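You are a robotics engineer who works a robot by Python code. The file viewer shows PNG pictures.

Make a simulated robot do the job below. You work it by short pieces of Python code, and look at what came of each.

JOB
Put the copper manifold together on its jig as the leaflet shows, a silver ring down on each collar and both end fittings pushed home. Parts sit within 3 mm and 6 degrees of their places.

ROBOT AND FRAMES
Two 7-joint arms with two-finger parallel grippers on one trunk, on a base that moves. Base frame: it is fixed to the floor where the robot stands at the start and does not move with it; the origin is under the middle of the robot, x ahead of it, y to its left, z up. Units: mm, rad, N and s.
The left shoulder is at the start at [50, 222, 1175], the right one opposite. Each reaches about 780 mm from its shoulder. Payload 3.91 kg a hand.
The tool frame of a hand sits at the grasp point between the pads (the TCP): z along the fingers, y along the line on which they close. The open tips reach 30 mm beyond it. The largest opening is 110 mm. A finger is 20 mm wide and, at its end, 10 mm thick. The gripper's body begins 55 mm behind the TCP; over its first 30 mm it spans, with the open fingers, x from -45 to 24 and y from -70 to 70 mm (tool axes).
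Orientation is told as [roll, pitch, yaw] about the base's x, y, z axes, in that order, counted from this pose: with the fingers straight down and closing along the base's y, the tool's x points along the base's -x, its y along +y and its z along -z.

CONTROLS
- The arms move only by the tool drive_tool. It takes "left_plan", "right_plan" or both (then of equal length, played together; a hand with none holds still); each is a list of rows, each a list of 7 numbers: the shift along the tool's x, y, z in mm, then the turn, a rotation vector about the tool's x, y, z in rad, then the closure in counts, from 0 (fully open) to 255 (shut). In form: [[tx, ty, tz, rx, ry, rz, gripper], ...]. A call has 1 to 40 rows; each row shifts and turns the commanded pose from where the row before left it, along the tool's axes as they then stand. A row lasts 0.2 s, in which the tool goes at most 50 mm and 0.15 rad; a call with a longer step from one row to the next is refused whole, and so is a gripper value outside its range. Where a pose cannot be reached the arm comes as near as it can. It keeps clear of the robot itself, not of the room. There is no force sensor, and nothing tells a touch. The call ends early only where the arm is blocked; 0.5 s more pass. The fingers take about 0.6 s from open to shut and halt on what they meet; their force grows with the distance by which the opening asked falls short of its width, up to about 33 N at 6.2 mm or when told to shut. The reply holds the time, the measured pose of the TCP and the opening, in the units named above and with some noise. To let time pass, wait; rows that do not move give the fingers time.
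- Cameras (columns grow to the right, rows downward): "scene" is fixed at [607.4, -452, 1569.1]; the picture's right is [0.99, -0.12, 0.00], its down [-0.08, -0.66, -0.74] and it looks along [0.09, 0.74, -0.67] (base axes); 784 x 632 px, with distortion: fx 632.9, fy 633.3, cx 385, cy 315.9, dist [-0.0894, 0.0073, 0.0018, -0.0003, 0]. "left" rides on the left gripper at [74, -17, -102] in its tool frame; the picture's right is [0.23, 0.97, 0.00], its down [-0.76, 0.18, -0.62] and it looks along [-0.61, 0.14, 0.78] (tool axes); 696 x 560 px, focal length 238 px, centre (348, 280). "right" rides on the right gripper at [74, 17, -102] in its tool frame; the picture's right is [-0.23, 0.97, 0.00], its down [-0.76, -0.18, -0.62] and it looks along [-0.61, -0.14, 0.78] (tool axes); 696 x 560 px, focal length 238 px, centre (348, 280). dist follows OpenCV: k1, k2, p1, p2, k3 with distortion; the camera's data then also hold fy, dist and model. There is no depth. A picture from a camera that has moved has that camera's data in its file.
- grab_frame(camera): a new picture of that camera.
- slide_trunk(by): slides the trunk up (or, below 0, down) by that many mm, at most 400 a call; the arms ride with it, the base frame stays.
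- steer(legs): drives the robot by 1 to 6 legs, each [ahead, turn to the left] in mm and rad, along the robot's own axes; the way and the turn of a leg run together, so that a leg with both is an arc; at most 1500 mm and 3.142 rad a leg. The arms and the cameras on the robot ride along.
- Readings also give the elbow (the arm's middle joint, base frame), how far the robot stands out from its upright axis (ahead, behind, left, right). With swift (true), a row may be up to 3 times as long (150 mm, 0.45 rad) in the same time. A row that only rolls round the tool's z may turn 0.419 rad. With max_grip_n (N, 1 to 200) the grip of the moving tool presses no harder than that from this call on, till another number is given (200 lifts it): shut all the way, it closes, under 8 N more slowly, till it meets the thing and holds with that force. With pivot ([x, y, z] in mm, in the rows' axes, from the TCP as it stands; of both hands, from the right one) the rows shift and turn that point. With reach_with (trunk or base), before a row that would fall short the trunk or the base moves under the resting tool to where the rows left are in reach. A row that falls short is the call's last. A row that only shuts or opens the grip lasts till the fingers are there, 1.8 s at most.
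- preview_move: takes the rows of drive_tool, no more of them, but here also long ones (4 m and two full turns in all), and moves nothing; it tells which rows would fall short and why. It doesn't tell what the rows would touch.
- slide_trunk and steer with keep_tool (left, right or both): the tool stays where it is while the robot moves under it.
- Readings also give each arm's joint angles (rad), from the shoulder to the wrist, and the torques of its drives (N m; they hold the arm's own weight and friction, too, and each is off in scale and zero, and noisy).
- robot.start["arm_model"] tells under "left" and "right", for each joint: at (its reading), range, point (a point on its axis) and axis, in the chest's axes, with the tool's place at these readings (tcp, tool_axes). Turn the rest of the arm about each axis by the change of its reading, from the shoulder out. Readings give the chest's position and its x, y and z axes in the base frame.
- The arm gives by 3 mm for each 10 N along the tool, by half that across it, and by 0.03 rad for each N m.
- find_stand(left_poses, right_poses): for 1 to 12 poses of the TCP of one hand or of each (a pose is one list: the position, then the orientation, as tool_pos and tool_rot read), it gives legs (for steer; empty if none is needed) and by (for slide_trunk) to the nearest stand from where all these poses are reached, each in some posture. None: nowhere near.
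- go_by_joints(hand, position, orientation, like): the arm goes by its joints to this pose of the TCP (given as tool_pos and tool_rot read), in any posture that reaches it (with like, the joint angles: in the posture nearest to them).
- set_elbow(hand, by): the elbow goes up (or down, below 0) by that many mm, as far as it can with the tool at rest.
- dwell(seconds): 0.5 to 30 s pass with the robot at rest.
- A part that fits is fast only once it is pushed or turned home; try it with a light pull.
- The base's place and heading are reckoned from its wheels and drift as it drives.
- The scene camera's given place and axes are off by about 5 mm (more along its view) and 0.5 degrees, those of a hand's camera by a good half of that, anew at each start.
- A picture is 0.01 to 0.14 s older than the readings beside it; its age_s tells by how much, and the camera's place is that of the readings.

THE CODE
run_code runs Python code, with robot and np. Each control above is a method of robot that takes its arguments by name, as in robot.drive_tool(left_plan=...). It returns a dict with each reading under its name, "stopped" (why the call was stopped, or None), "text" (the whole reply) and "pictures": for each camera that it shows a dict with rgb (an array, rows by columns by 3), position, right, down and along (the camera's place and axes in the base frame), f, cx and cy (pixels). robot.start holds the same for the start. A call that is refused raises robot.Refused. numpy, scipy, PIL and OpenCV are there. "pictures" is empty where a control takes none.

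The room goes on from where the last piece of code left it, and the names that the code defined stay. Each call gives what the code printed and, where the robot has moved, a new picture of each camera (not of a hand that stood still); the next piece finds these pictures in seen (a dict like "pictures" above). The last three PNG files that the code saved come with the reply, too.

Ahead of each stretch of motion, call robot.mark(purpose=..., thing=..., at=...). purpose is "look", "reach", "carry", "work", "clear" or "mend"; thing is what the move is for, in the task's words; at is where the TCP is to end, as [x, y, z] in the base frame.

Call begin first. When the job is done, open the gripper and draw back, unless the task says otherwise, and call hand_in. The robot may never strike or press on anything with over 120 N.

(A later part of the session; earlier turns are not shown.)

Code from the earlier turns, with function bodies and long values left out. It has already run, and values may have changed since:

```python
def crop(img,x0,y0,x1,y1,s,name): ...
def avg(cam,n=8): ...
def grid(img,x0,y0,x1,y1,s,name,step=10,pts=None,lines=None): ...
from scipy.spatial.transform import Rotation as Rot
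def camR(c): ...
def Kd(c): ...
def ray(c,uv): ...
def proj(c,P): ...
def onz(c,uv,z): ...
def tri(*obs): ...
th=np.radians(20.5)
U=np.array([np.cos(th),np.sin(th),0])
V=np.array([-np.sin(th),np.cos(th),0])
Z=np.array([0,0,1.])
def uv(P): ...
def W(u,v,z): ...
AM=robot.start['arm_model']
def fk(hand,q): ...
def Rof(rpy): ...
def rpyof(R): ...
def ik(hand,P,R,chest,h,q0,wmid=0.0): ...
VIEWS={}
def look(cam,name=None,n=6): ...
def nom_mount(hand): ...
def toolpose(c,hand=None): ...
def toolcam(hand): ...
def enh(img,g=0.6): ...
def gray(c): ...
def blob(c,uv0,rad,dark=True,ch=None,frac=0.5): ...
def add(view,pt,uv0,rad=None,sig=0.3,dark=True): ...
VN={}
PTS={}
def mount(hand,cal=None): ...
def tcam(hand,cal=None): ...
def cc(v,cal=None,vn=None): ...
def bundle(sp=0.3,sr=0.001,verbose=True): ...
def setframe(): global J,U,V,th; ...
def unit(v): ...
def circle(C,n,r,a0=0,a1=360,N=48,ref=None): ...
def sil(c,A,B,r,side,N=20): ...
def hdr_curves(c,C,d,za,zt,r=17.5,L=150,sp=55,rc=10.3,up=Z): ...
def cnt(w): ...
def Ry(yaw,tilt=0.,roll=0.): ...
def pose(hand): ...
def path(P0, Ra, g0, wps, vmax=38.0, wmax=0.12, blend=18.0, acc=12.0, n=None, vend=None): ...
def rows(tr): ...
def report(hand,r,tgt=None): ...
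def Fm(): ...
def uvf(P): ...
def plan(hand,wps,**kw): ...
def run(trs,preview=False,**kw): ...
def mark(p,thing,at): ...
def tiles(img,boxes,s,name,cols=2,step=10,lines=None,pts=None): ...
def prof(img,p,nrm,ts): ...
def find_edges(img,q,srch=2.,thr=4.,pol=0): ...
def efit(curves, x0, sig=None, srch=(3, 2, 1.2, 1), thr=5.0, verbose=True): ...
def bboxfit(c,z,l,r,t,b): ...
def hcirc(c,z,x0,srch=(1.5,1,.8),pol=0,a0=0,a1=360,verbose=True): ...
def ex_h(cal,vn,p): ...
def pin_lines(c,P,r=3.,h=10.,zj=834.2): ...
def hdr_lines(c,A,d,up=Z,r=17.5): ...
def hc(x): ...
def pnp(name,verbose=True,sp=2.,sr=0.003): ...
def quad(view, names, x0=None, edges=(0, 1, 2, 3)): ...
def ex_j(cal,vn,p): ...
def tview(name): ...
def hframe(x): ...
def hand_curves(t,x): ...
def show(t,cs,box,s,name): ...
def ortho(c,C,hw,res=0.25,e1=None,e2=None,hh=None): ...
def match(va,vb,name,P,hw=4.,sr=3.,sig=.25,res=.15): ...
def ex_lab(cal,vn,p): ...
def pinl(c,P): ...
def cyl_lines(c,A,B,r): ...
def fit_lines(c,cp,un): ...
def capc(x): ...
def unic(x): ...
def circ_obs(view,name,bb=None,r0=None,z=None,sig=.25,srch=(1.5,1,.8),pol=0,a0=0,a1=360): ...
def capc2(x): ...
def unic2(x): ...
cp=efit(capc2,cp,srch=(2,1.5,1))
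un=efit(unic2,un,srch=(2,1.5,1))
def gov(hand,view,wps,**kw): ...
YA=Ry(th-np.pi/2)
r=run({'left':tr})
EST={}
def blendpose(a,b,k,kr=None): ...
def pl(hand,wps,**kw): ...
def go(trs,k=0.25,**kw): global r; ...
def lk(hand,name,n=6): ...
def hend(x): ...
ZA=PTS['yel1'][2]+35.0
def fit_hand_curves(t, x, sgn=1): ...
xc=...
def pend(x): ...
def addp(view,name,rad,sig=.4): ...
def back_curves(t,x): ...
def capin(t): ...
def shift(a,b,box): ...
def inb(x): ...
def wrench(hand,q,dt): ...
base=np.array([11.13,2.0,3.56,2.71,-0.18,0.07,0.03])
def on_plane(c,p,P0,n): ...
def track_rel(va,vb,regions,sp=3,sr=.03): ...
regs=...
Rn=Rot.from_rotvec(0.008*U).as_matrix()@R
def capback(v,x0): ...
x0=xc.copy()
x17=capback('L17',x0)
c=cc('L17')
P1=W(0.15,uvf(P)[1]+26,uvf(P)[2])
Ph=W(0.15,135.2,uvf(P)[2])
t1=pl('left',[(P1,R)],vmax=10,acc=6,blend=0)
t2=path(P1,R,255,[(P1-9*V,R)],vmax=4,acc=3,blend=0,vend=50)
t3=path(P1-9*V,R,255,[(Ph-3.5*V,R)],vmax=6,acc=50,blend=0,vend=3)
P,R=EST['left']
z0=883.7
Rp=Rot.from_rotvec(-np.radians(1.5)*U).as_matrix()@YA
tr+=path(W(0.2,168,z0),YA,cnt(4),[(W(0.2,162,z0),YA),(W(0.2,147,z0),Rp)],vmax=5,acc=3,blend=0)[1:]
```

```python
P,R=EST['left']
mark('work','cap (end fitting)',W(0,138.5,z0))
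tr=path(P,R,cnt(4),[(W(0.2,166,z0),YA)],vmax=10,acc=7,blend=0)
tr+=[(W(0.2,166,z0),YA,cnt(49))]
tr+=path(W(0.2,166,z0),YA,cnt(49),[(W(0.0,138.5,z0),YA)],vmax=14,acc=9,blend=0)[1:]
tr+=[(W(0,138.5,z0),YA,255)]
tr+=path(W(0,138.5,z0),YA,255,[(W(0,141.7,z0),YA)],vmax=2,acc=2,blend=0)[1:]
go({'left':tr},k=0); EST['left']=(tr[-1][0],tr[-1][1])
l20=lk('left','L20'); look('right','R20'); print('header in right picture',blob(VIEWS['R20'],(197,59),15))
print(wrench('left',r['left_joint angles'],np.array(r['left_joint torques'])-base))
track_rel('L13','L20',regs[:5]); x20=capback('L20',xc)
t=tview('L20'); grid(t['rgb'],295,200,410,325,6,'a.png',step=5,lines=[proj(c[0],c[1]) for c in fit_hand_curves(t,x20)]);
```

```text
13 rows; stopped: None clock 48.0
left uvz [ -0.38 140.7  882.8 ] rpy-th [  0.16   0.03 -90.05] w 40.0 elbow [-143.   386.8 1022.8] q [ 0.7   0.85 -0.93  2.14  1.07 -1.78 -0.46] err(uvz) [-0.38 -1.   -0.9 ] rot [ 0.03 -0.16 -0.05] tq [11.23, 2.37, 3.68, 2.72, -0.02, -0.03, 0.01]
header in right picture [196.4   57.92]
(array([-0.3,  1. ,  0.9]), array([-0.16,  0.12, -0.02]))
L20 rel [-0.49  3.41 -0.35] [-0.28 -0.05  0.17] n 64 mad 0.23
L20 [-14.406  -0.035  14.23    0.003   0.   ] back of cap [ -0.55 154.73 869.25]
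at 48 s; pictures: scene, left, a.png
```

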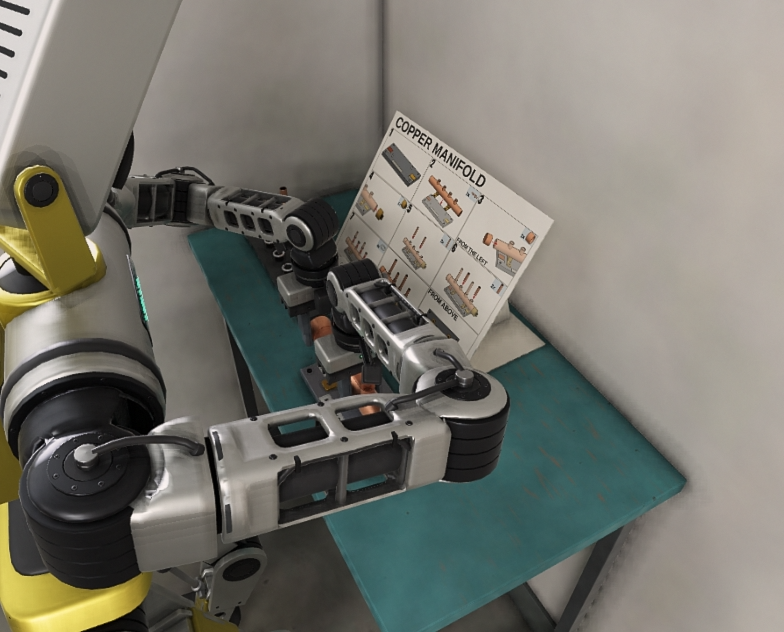

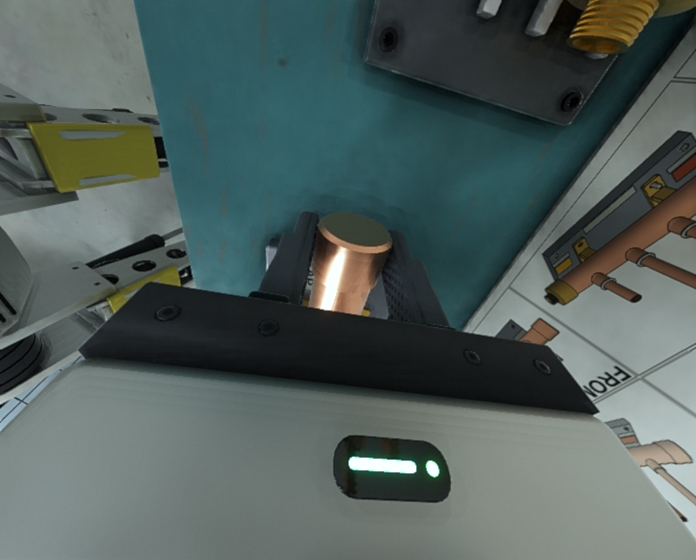

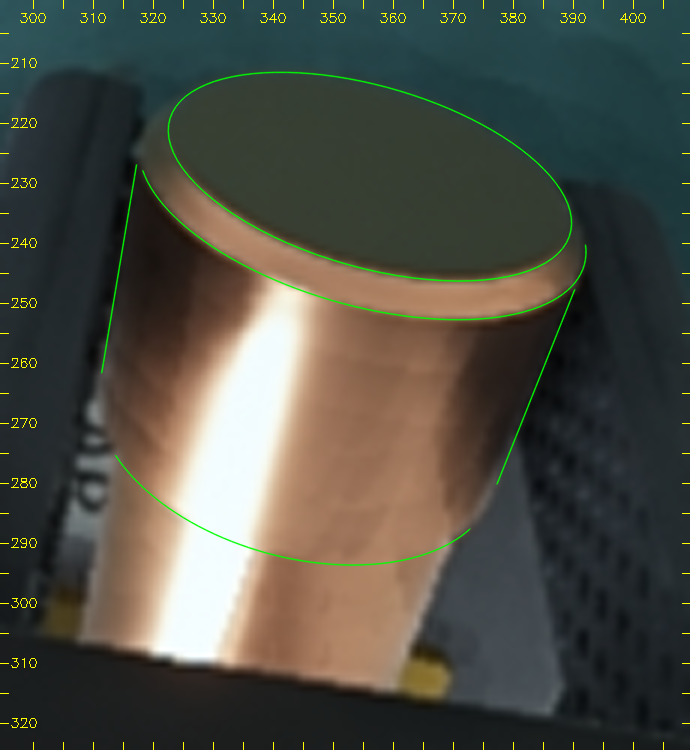

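```python
c=cc('L20'); EST['left']=(c['P'].copy(),c['R'].copy()); P,R=EST['left']
Ph=W(0,135.3,uvf(P)[2])
mark('work','cap (end fitting)',Ph)
tr=pl('left',[(Ph,R)],vmax=3,acc=3,blend=0)
go({'left':tr},k=0)
l21=lk('left','L21'); track_rel('L13','L21',regs[:5]); x21=capback('L21',x20)
mark('clear','cap (end fitting) and header',Ph)
go({'left':[(*EST['left'],255),(*EST['left'],cnt(52))],'right':[(*EST['right'],255),(*EST['right'],cnt(52))]},k=0)
l22=lk('left','L22'); look('right','R22')
Pu=W(un[0],un[2]-14.5,un[3]+14.5)
P,R=EST['left']
tl=pl('left',[(P+52*Z,YA),(Pu+52*Z-25*V-8*U,YA,cnt(47)),(Pu+46*Z,YA,cnt(47))],vmax=32,acc=10,blend=13,vend=7)
P,R=EST['right']
trr=pl('right',[(P+70*Z,R),(W(10,-120,985),Ry(th+np.radians(75))),(W(20,-400,1010),Ry(th+np.radians(25)),0)],vmax=42,acc=12,blend=22,wmax=.14)
print(len(tl),len(trr)); print([uv(t[0]).tolist() for t in tl])
run({'left':tl,'right':trr},preview=True)
```

```text
3 rows; stopped: None clock 48.9
left uvz [  1.02 137.58 883.16] rpy-th [  0.21   0.24 -89.96] w 40.0 elbow [-142.   383.5 1020.2] q [ 0.7   0.84 -0.93  2.13  1.06 -1.78 -0.46] err(uvz) [ 1.02  2.28 -0.39] rot [ 0.13 -0.16 -0.13] tq [12.59, 0.21, 3.79, 3.16, 0.25, 0.95, -0.02]
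L21 rel [ 0.16  0.06 -0.29] [-0.17  0.03  0.17] n 64 mad 0.16
L21 [-14.422  -0.042  14.265   0.003   0.001] back of cap [  0.09 151.39 869.3 ]
1 rows; stopped: None clock 49.4
left uvz [  0.72 135.36 882.43] rpy-th [  0.1    0.24 -90.01] w 51.8 elbow [-141.2  383.9 1019.5] q [ 0.7   0.83 -0.94  2.13  1.06 -1.79 -0.45] err(uvz) [ 0.72  0.06 -1.12] rot [ 0.13 -0.05 -0.18] tq [13.01, 1.47, 3.45, 2.2, -0.1, -0.08, 0.04]
right uvz [  0.45   0.23 873.  ] rpy-th [-0.07 -0.06 89.92] w 52.7 elbow [ -32.  -282.6 1122.6] q [ 1.4   0.07 -1.76  1.62  1.39 -1.38 -0.04] err(uvz) [ 0.51  0.71 -0.6 ] rot [ 0.06 -0.07 -0.08] tq [11.08, -0.94, 3.93, 0.55, 0.33, 0.13, -0.03]
11 16
[[-0.0, 135.3, 883.6], [-0.0, 135.3, 889.4], [0.0, 135.3, 904.7], [2.2, 139.0, 928.9], [17.8, 164.9, 931.1], [33.8, 191.6, 927.2], [49.4, 217.4, 923.3], [61.3, 238.4, 919.9], [68.2, 254.3, 916.7], [71.7, 264.4, 914.4], [73.0, 268.3, 913.4]]
15 rows every row is in reach
at 49 s; pictures: scene, right, left
```

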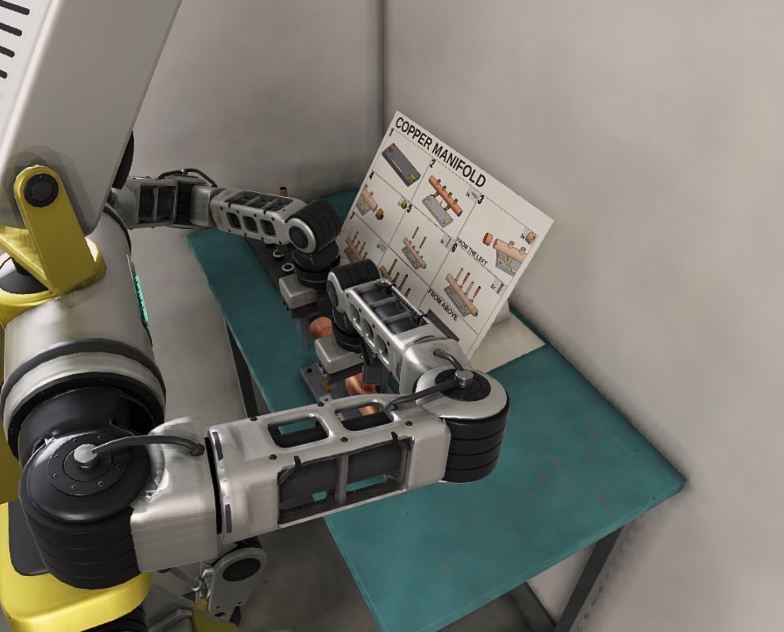

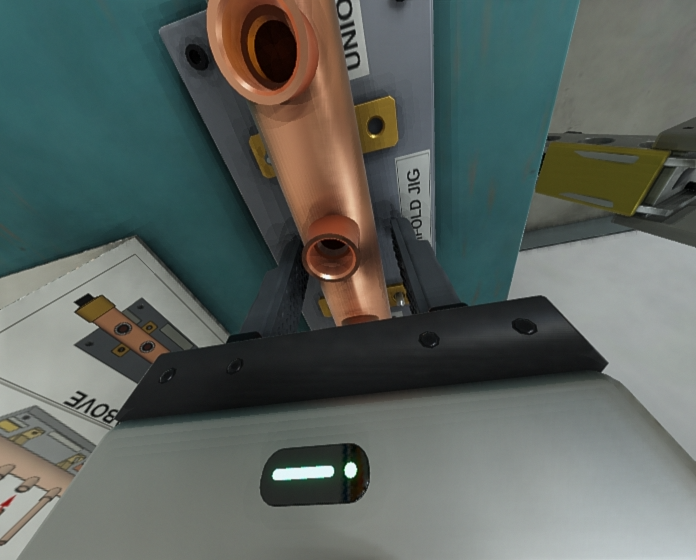

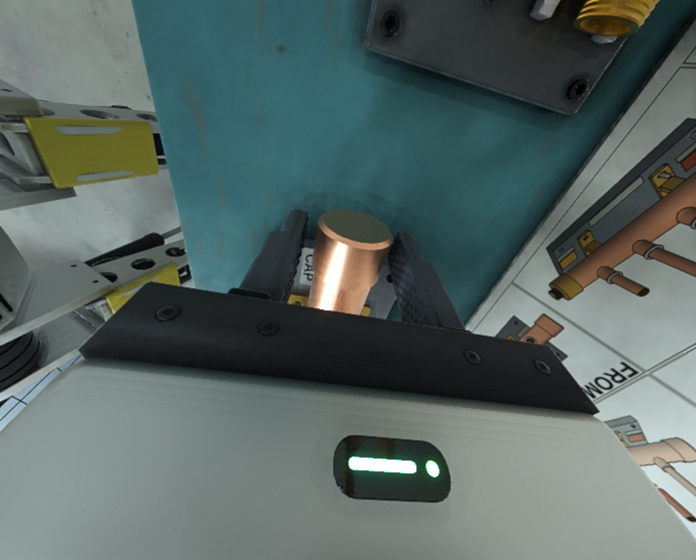

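```python
track_rel('L13','L22',regs[:5]); x0=x21.copy(); x0[0]+=2; x22=capback('L22',x0)
mark('reach','union (end fitting)',Pu)
go({'left':tl,'right':trr})
l23=lk('left','L23'); look('scene','S23',10); r23=lk('right','R23')
grid(l23['rgb'],150,0,560,340,3,'a.png',lines=fit_lines(l23,cp,un)[4:],pts=proj(l23,[PTS[k] for k in ('ts1','ts2','ring1','ring2','tt1','tt2','sp3','sp4')]));
s23=cc('S23'); grid(s23['rgb'],285,305,445,490,6,'b.png',lines=hdr_lines(s23,W(0,0,869.3),V));
```

```text
L22 rel [ 0.69 -1.59 -0.27] [-0.17  0.1   0.12] n 64 mad 0.18
L22 [-12.666  -0.296  13.982   0.009  -0.   ] back of cap [  0.33 151.5  869.46]
15 rows; stopped: None clock 52.8
left uvz [ 73.43 269.5  913.54] rpy-th [  0.09  -0.01 -90.53] w 48.0 elbow [-163.5  434.9 1083.8] q [ 0.85  1.1  -0.91  1.83  1.28 -1.65 -0.91] err(uvz) [0.47 1.22 0.11] rot [-0.01 -0.09 -0.53] tq [13.15, 2.87, 4.27, 1.54, -0.08, -0.05, 0.04]
right uvz [  18.46 -402.05 1010.2 ] rpy-th [ 0.24  0.1  25.  ] w 108.4 elbow [-232.5 -544.5 1184.4] q [ 1.66  1.26 -1.59  1.9   1.62 -1.63  0.15] err(uvz) [-1.54 -2.05  0.2 ] rot [ 0.17  0.19 -0.  ] tq [8.71, -0.19, 4.08, 0.28, 0.15, 0.09, 0.02]
at 53 s; pictures: scene, right, left, a.png, b.png
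```

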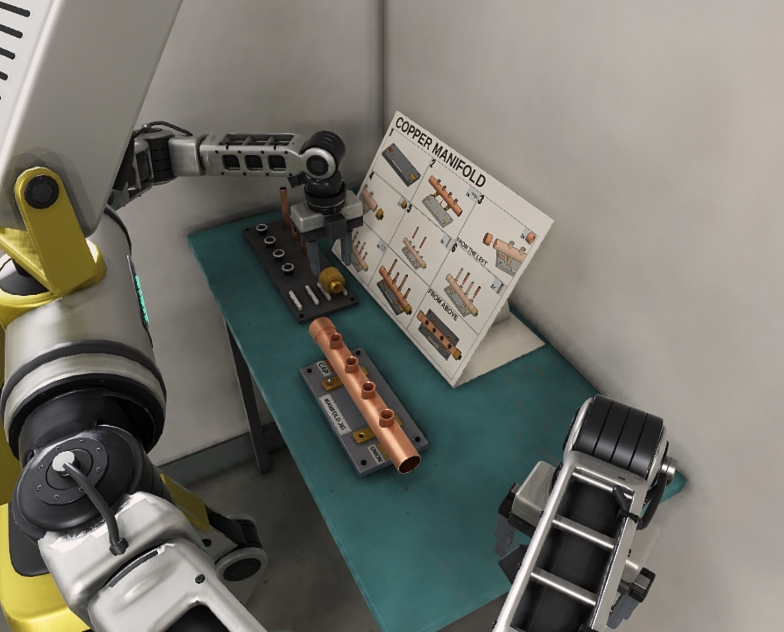

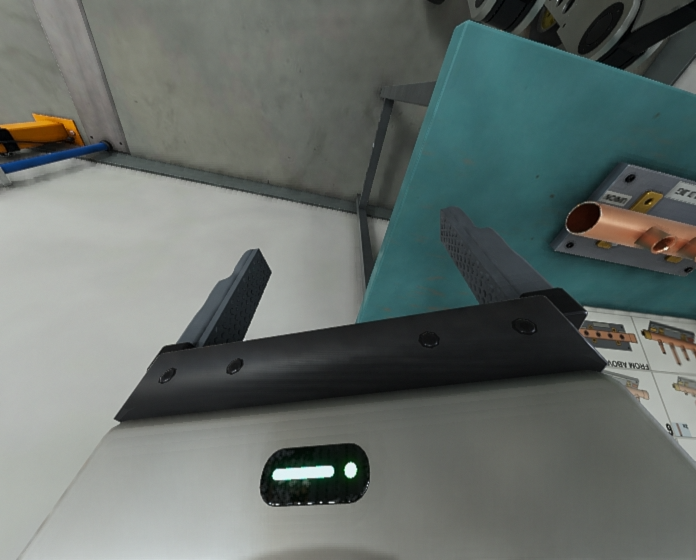

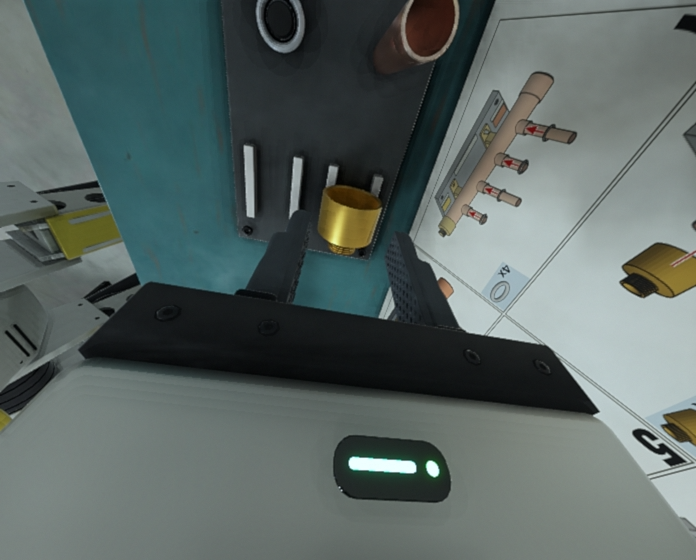

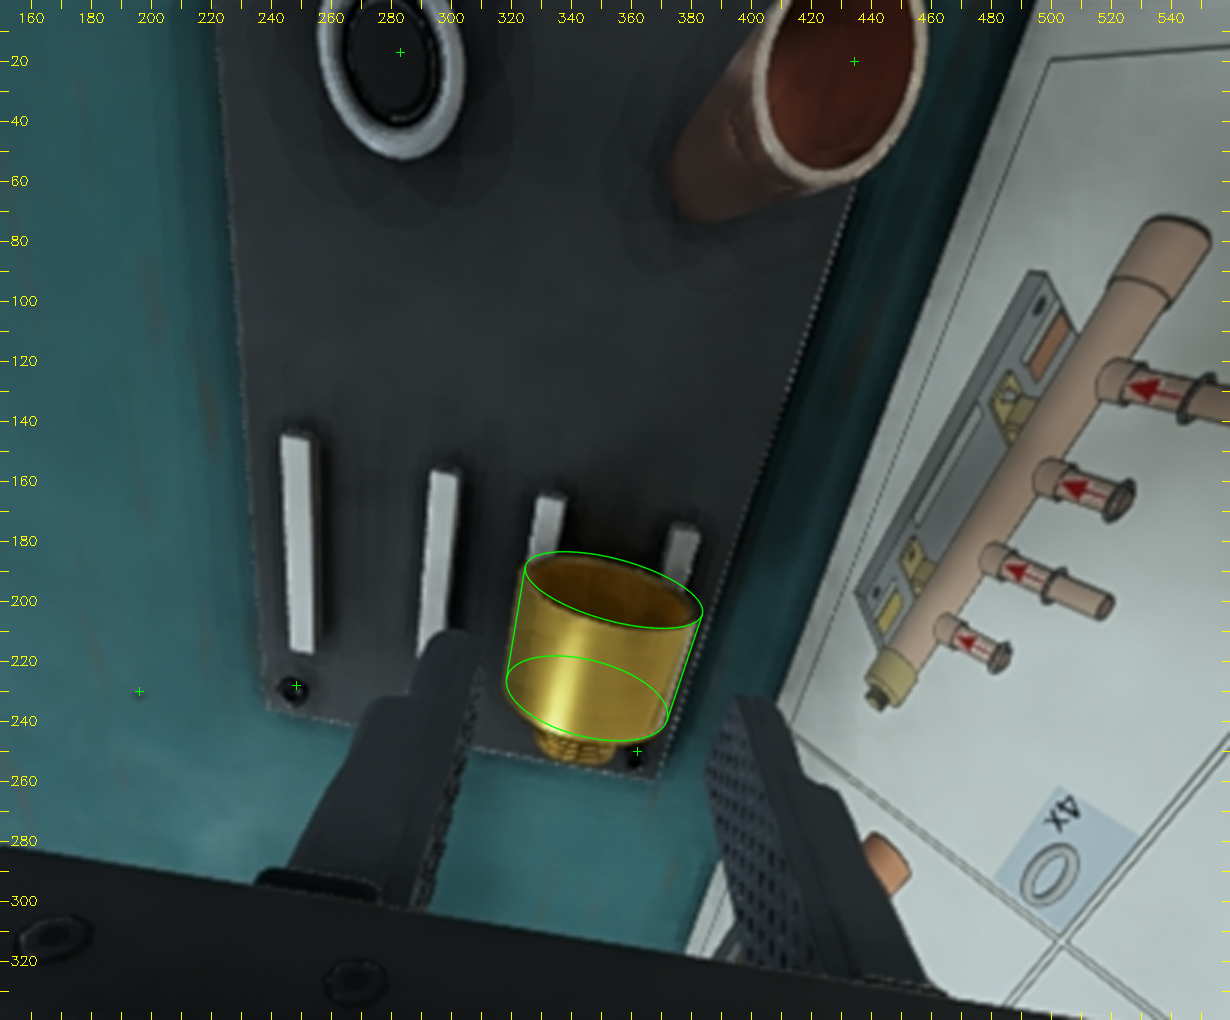

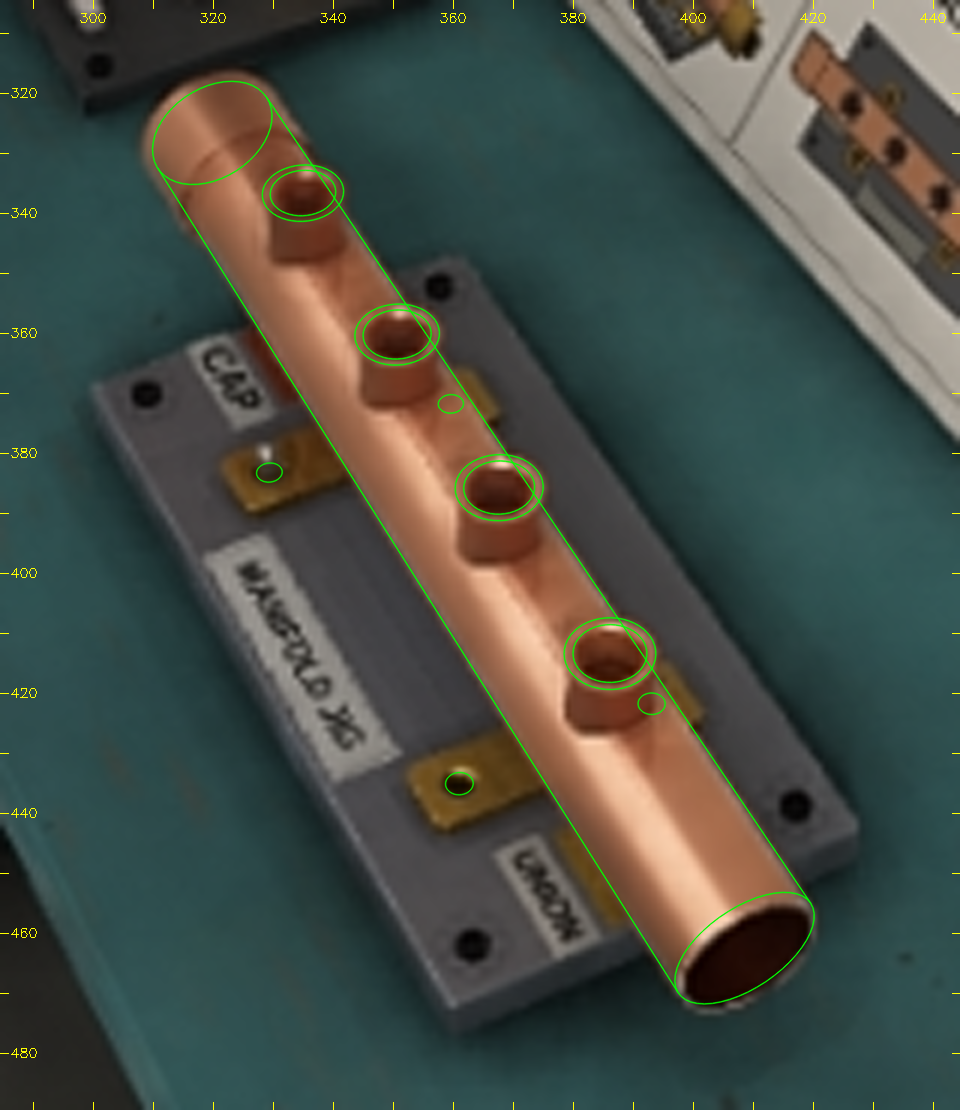

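```python
add('L23','ts1',(247.3,229.6),7,.35); add('L23','sp4',(195.7,230.6),4,.5); add('L23','sp3',(128.5,157),5,.6)
circ_obs('L23','ring1',(256,305,-15,52.5),a0=0,a1=360,srch=(3,2,1))
circ_obs('L23','tt1',r0=6.35,srch=(5,3,1.5,1),pol=0)
pnp('L23',sp=.8,sr=.003); l23=cc('L23'); print(uvf(l23['P']),np.degrees(rpyof(l23['R'])-[0,0,th]))
def unic3(x):
    A=W(x[0],x[1],x[3]);B=W(x[0],x[2],x[3]); r_=x[4]; c=l23
    return [(c,sil(c,A+2*V,B-3*V,r_,s,25)) for s in (1,-1)]+[(c,circle(A,V,r_,-70,70,N=40)),(c,circle(B,V,r_,90,270,N=50))]
u3=efit(unic3,un,sig=[1,1,1,.1,.1],srch=(2,1.5,1))
```

```text
L23 ring1 [ 18.66 353.52 843.63] r 11.50
L23 tt1 [ 74.65 354.22 919.46] r 6.95
L23 pnp [-0.0338, 0.8292, -0.8204, 0.0016, -0.0024, -0.0055] res [-0.3  0.4 -0.5  0.6 -0.1  0.   1.4 -0.7 -0.5  0.1]
[ 73.33 269.37 912.64] [  0.182   0.037 -90.447]
efit [72.653, 255.879, 282.707, 852.943, 20.344] n 144 mad 0.12
at 53 s; pictures: none, as the robot has not moved
```

```python
EST['left']=(l23['P'].copy(),l23['R'].copy())
Pu=W(72.8,282.7-14.5,852.9+14.7)
tr=pl('left',[(Pu+30*Z,YA),(Pu,YA)],vmax=16,acc=7,blend=5); tr+=[(Pu,YA,255)]
mark('reach','union (end fitting)',Pu)
go({'left':tr})
l24=lk('left','L24'); t24=tview('L24')
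def uni_curves(t,x):
    # x: mouth x,y,z, pitch, yaw, length, r ; mouth faces +x of the tool
    d=unit([1,x[4],x[3]]); M=np.array(x[:3]); B=M-x[5]*d; up=np.array([0,0,-1.])
    return [(t,circle(M,d,x[6],110,250,N=60,ref=up)),(t,circle(B,d,x[6],-55,55,N=50,ref=up)),(t,circle(M,d,x[7],-75,75,N=60,ref=up))]+[(t,sil(t,M-2*d,B+2*d,x[6],s,20)) for s in (1,-1)]
xu=efit(lambda x:uni_curves(t24,x),[14.5,0,14.7,0,0,27,20.3,18.8],sig=[1,.5,.5,.005,.005,1,.3,1],srch=(2.5,1.5,1))
show(t24,uni_curves(t24,xu),(295,200,410,325),8,'a.png')
Pi=W(0,-150.6-7-14.5,ZA+14.7)
P,R=EST['left']
tr=pl('left',[(P+45*Z,YA),(W(48,150,955),YA),(W(8,-130,955),YA),(Pi+52*Z-4*V,YA),(Pi,YA)],vmax=36,acc=9,blend=14,vend=5)
print([uv(t[0]).tolist() for t in tr])
run({'left':tr},preview=True)
```

```text
6 rows; stopped: None clock 54.6
left uvz [ 74.32 266.31 868.42] rpy-th [  0.2   -0.05 -89.99] w 40.1 elbow [-166.6  430.9 1070.3] q [ 0.78  1.07 -0.94  1.78  1.21 -1.55 -0.91] err(uvz) [ 1.52 -1.89  0.82] rot [-0.05 -0.2   0.01] tq [12.56, 3.71, 4.54, 2.22, -0.18, 0.16, 0.1]
efit [15.493, -0.587, 14.742, 0.002, -0.007, 26.044, 20.621, 19.132] n 215 mad 0.25
[[73.2, 267.7, 867.8], [73.2, 267.7, 873.0], [73.2, 267.6, 886.8], [72.2, 263.1, 908.4], [66.7, 237.3, 923.7], [59.7, 204.9, 935.3], [52.8, 172.4, 946.9], [46.5, 138.7, 954.5], [41.4, 103.9, 955.0], [36.4, 69.1, 955.0], [31.5, 34.3, 955.0], [26.5, -0.5, 955.0], [21.5, -35.3, 955.0], [16.5, -70.2, 955.0], [11.6, -104.9, 954.9], [6.9, -135.9, 951.4], [2.7, -160.5, 941.6], [0.3, -173.5, 924.8], [0.0, -173.8, 907.4], [0.0, -172.9, 894.9], [0.0, -172.3, 887.1], [-0.0, -172.1, 884.0]]
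21 rows every row is in reach
at 55 s; pictures: scene, left, a.png
```

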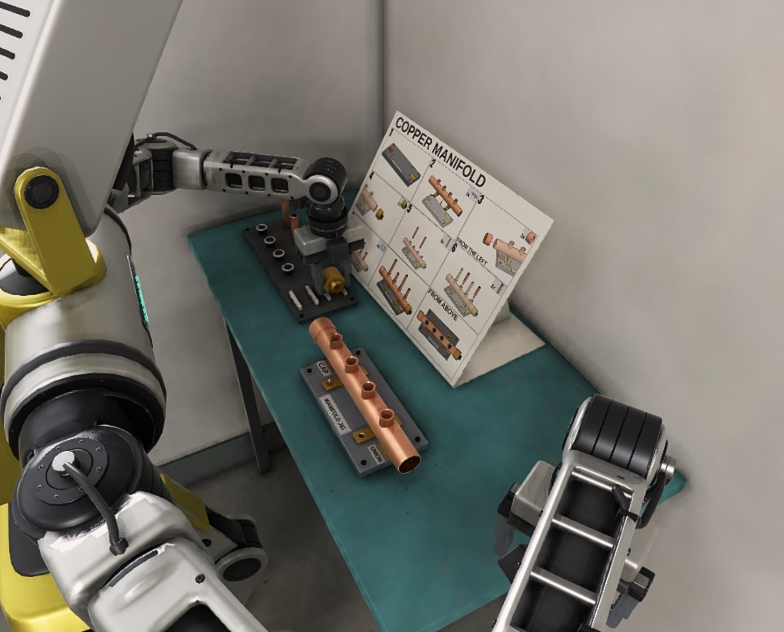

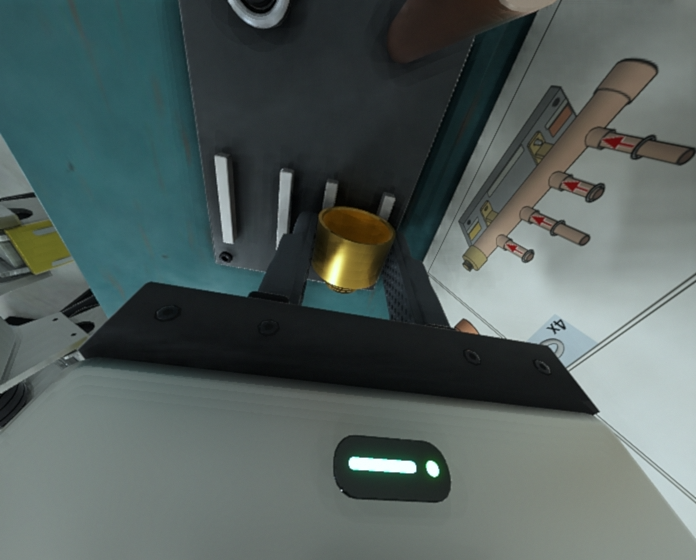

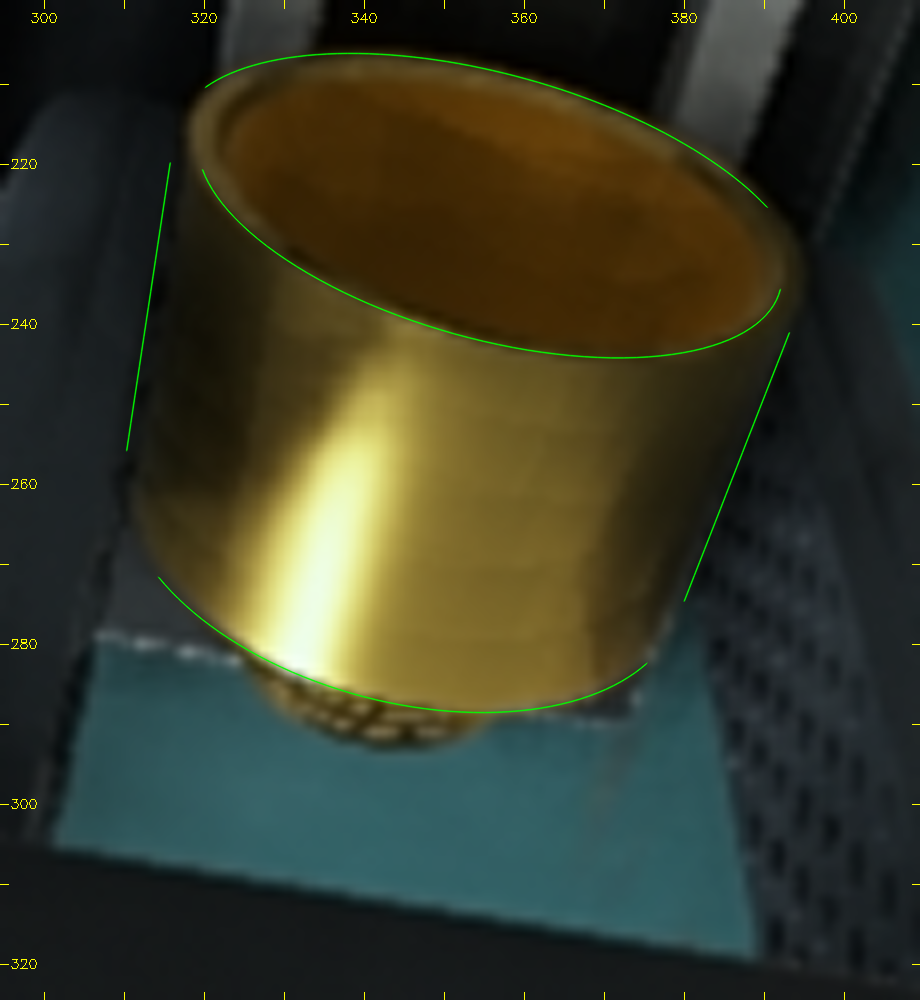

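```python
CH=np.array([328.7,6.3,1175.4]); HD=0.2833
def sim(hand,q,tr,show=True):
    q=np.array(q,float); Rc=Rot.from_euler('z',HD).as_matrix(); rg=np.array(AM[hand]['range']); out=[]
    for P,R,_ in tr:
        for it in range(6):
            p,Rr,pts=fk(hand,q); e=np.r_[(Rc.T@(P-CH)-p)/1000,Rot.from_matrix(Rc.T@R@Rr.T).as_rotvec()*.3]; Jm=[]
            for i in range(7):
                q2=q.copy(); q2[i]+=1e-4; p2,R2,_=fk(hand,q2); Jm.append(np.r_[(p2-p)/.1,Rot.from_matrix(R2@Rr.T).as_rotvec()/1e-4*.3])
            q=np.clip(q+np.linalg.pinv(np.array(Jm).T)@e,rg[:,0],rg[:,1])
        out.append((q.copy(),uv(Rc@pts[3]+CH)))
    if show:
        for (q_,e_),t in list(zip(out,tr))[::-3][::-1]: print(uv(t[0]),q_.round(2),'elbow',e_)
    return out
sim('left',[0.44,1.15,-0.66,2.0,1.16,-1.58,-0.86],path(W(17,271,867),YA,0,[(W(17,271,890),YA),(W(0,170,884),YA)]))
print(); sim('left',r['left_joint angles'],tr);
```

```text
[ 17. 271. 867.] [ 0.44  1.16 -0.65  2.01  1.16 -1.57 -0.86] elbow [-212.6  446.  1064. ]
[  9.5 226.2 887.3] [ 0.52  1.06 -0.68  2.1   1.14 -1.71 -0.72] elbow [-192.5  430.3 1046.7]
[ -0. 170. 884.] [ 0.57  0.89 -0.76  2.14  1.06 -1.8  -0.57] elbow [-166.9  398.6 1016.9]

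[ 73.2 267.7 867.8] [ 0.77  1.07 -0.94  1.78  1.21 -1.55 -0.91] elbow [-165.9  429.3 1072. ]
[ 72.2 263.1 908.4] [ 0.84  1.09 -0.91  1.84  1.26 -1.64 -0.88] elbow [-161.9  431.5 1083.2]
[ 52.8 172.4 946.9] [ 0.95  0.9  -0.93  1.99  1.27 -1.83 -0.59] elbow [-117.9  395.2 1069.1]
[ 36.4  69.1 955. ] [ 1.02  0.59 -1.02  1.98  1.22 -1.93 -0.32] elbow [ -66.2  321.7 1050. ]
[ 21.5 -35.3 955. ] [ 1.07  0.27 -1.12  1.83  1.15 -1.96 -0.14] elbow [ -34.9  229.1 1043.7]
[   6.9 -135.9  951.4] [ 1.12 -0.04 -1.2   1.57  1.09 -1.92 -0.07] elbow [ -31.   136.  1052.2]
[   0.  -173.8  907.4] [ 1.07 -0.14 -1.29  1.41  1.01 -1.81 -0.1 ] elbow [ -43.9  105.8 1040.7]
[  -0.  -172.1  884. ] [ 1.04 -0.13 -1.32  1.39  0.98 -1.76 -0.11] elbow [ -48.1  109.3 1031.1]
at 55 s; pictures: none, as the robot has not moved
```

```python
mark('carry','union (end fitting)',Pi)
go({'left':tr})
l25=lk('left','L25'); t25=tview('L25'); look('scene','S25',8); r25=lk('right','R25')
grid(l25['rgb'],220,0,500,330,4,'a.png',lines=hdr_lines(l25,W(0,-0.6,869.6),V),pts=proj(l25,[PTS[k] for k in ('js3','js4','lu1','yel1','yel2','yel3','yel4')]));
grid(r25['rgb'],480,130,696,300,5,'b.png');
```

```text
21 rows; stopped: None clock 59.1
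left uvz [   0.8  -172.64  885.05] rpy-th [  0.14  -0.01 -89.96] w 40.1 elbow [ -26.1  114.6 1070.1] q [ 1.21 -0.1  -1.5   1.4   1.19 -1.61 -0.03] err(uvz) [ 0.8  -0.54  1.05] rot [-0.01 -0.14  0.04] tq [16.27, -1.87, 4.44, 1.99, -0.12, 0.06, 0.01]
at 59 s; pictures: scene, left, a.png, b.png
```

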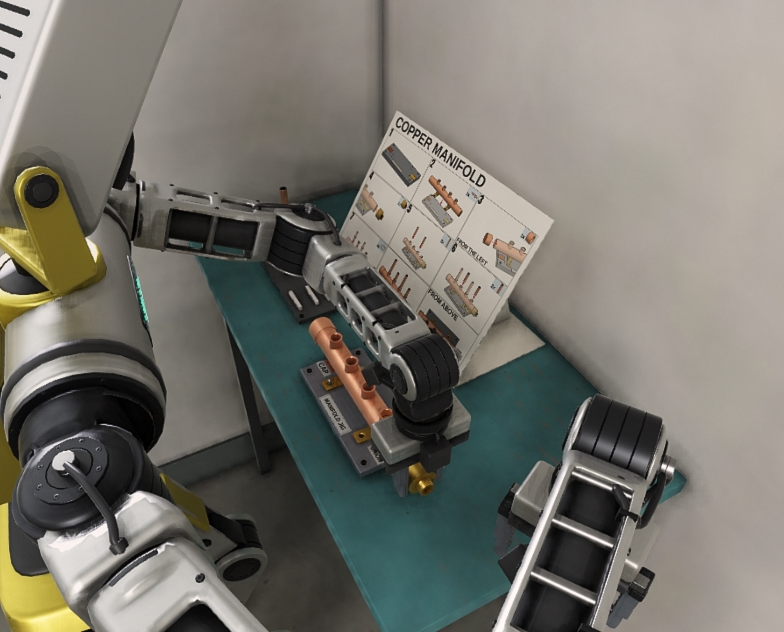

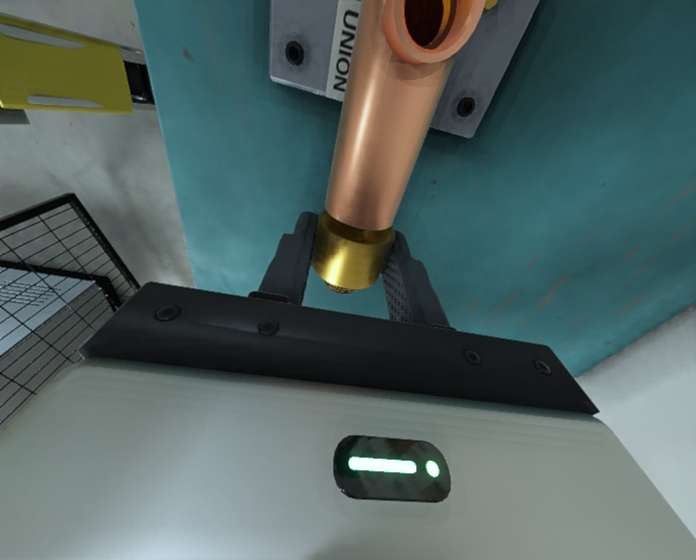

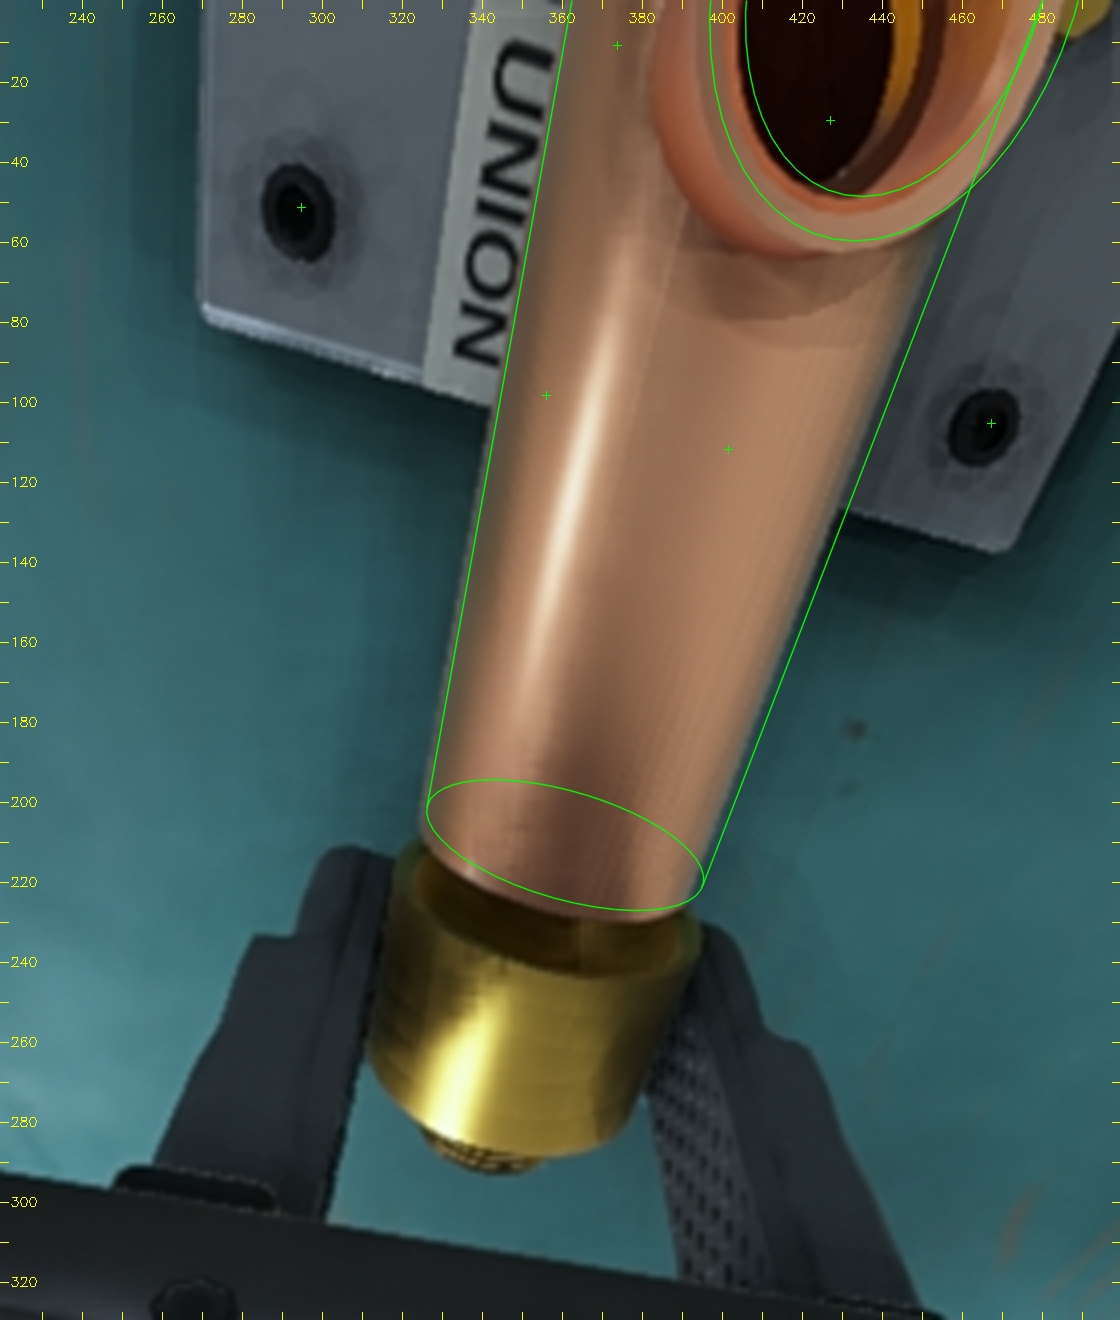

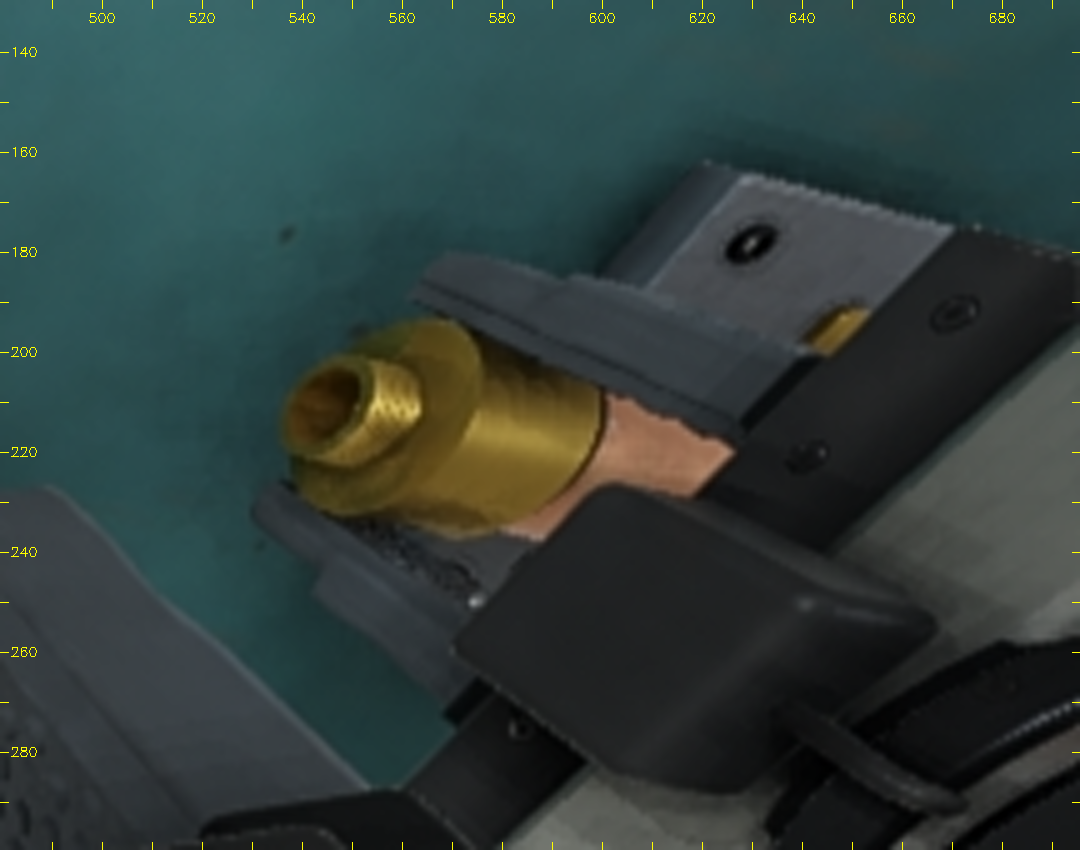

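```python
add('L25','js4',(294,52.7),14,.4); add('L25','js3',(465.4,106.3),12,.4)
pnp('L25',sp=1,sr=.002); l25=cc('L25'); print('tcp',uvf(l25['P']),np.degrees(rpyof(l25['R'])-[0,0,th]))
def pipe_c(x,c=None):
    c=c or l25; A=W(x[0],x[1],x[2]); d=unit(V+x[3]*U)
    return [(c,sil(c,A+2*d,A+52*d,17.55,s,50)) for s in (1,-1)]+[(c,circle(A,d,17.55,-65,65,N=50))]
xp=efit(pipe_c,[0,-150.6,869.4,0],sig=[1,1,1,.005],srch=(3,1.5,1))
def uni_c2(t,x):
    d=unit([1,x[4],x[3]]); M=np.array(x[:3]); B=M-x[5]*d; up=np.array([0,0,-1.])
    return [(t,circle(B,d,x[6],-75,60,N=60,ref=up)),(t,circle(M,d,x[7],-85,85,N=60,ref=up)),(t,circle(M,d,x[6],95,130,N=12,ref=up)),(t,circle(M,d,x[6],-125,-95,N=12,ref=up))]
xu=efit(lambda x:uni_c2(t25,x),[15.3,0,14.7,0,0,26.5,20.2,18.8],sig=[1,.3,.3,.004,.003,.5,.15,.5],srch=(2,1.2,1))
M=l25['P']+l25['R']@xu[:3]; print('mouth',uvf(M))
grid(l25['rgb'],295,170,420,305,8,'a.png',step=5,lines=[proj(c[0],c[1]) for c in uni_c2(t25,xu)+pipe_c(xp)]);
add('R23','js4',(630,178.3),7,.3); add('R23','js3',(570.5,245),5,.3); pnp('R23',sp=1.2,sr=.003)
r23=cc('R23'); VIEWS['R25']['_tp']=VIEWS['R23']['_tp']; VN['R25']=VN['R23']; r25=cc('R25'); s23=cc('S23'); s25=cc('S25')
pc=lambda x:[(c,circle(W(*x[:3]),V,x[3],N=60)) for c in (r23,s23)]
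xe=efit(pc,[0,-150.6,869.4,16.1],srch=(1.5,1,.8))
uc=lambda x:[(r25,circle(W(*x[:3]),V,20.2,-150,60,N=60)),(s25,circle(W(*x[:3]),V,20.2,90,270,N=60))]+[(c,circle(W(x[0],x[3],x[2]),V,x[4],N=40)) for c in (r25,s25)]+[(r25,circle(W(x[0],x[1]+26.6,x[2]),V,20.2,-30,60,N=30))]
m=uvf(M); xq=efit(uc,[m[0],m[1]-26.6,m[2],m[1]-38.5,6.5],srch=(1.5,1,.8))
tiles(None,[(525,180,625,255,r23['rgb'],[proj(*pc(xe)[0])]),(525,180,625,255,r25['rgb'],[proj(c[0],c[1]) for c in uc(xq) if c[0] is r25]),(370,435,470,510,s23['rgb'],[proj(*pc(xe)[1])]),(370,435,470,510,s25['rgb'],[proj(c[0],c[1]) for c in uc(xq) if c[0] is s25])],7,'b.png')
```

```text
L25 pnp [0.1765, 0.5853, 0.9136, 0.0004, -0.0, 0.0001] res [-0.2  0.   0.4  0. ]
tcp [   0.56 -171.74  885.18] [  0.044   0.02  -89.981]
efit [-0.373, -150.373, 869.167, 0.004] n 154 mad 0.12
efit [15.708, 0.046, 14.753, -0.039, 0.0, 27.07, 20.104, 18.214] n 137 mad 0.21
mouth [   0.62 -156.03  870.43]
R23 pnp [-0.373, -0.6418, 0.5426, 0.0002, 0.001, 0.0007] res [ 0.3 -0.6 -0.5  0.7]
efit [-0.512, -150.599, 870.034, 15.783] n 120 mad 0.17
efit [1.158, -182.212, 869.961, -195.84, 8.243] n 222 mad 0.30
at 59 s; pictures: a.png, b.png
```

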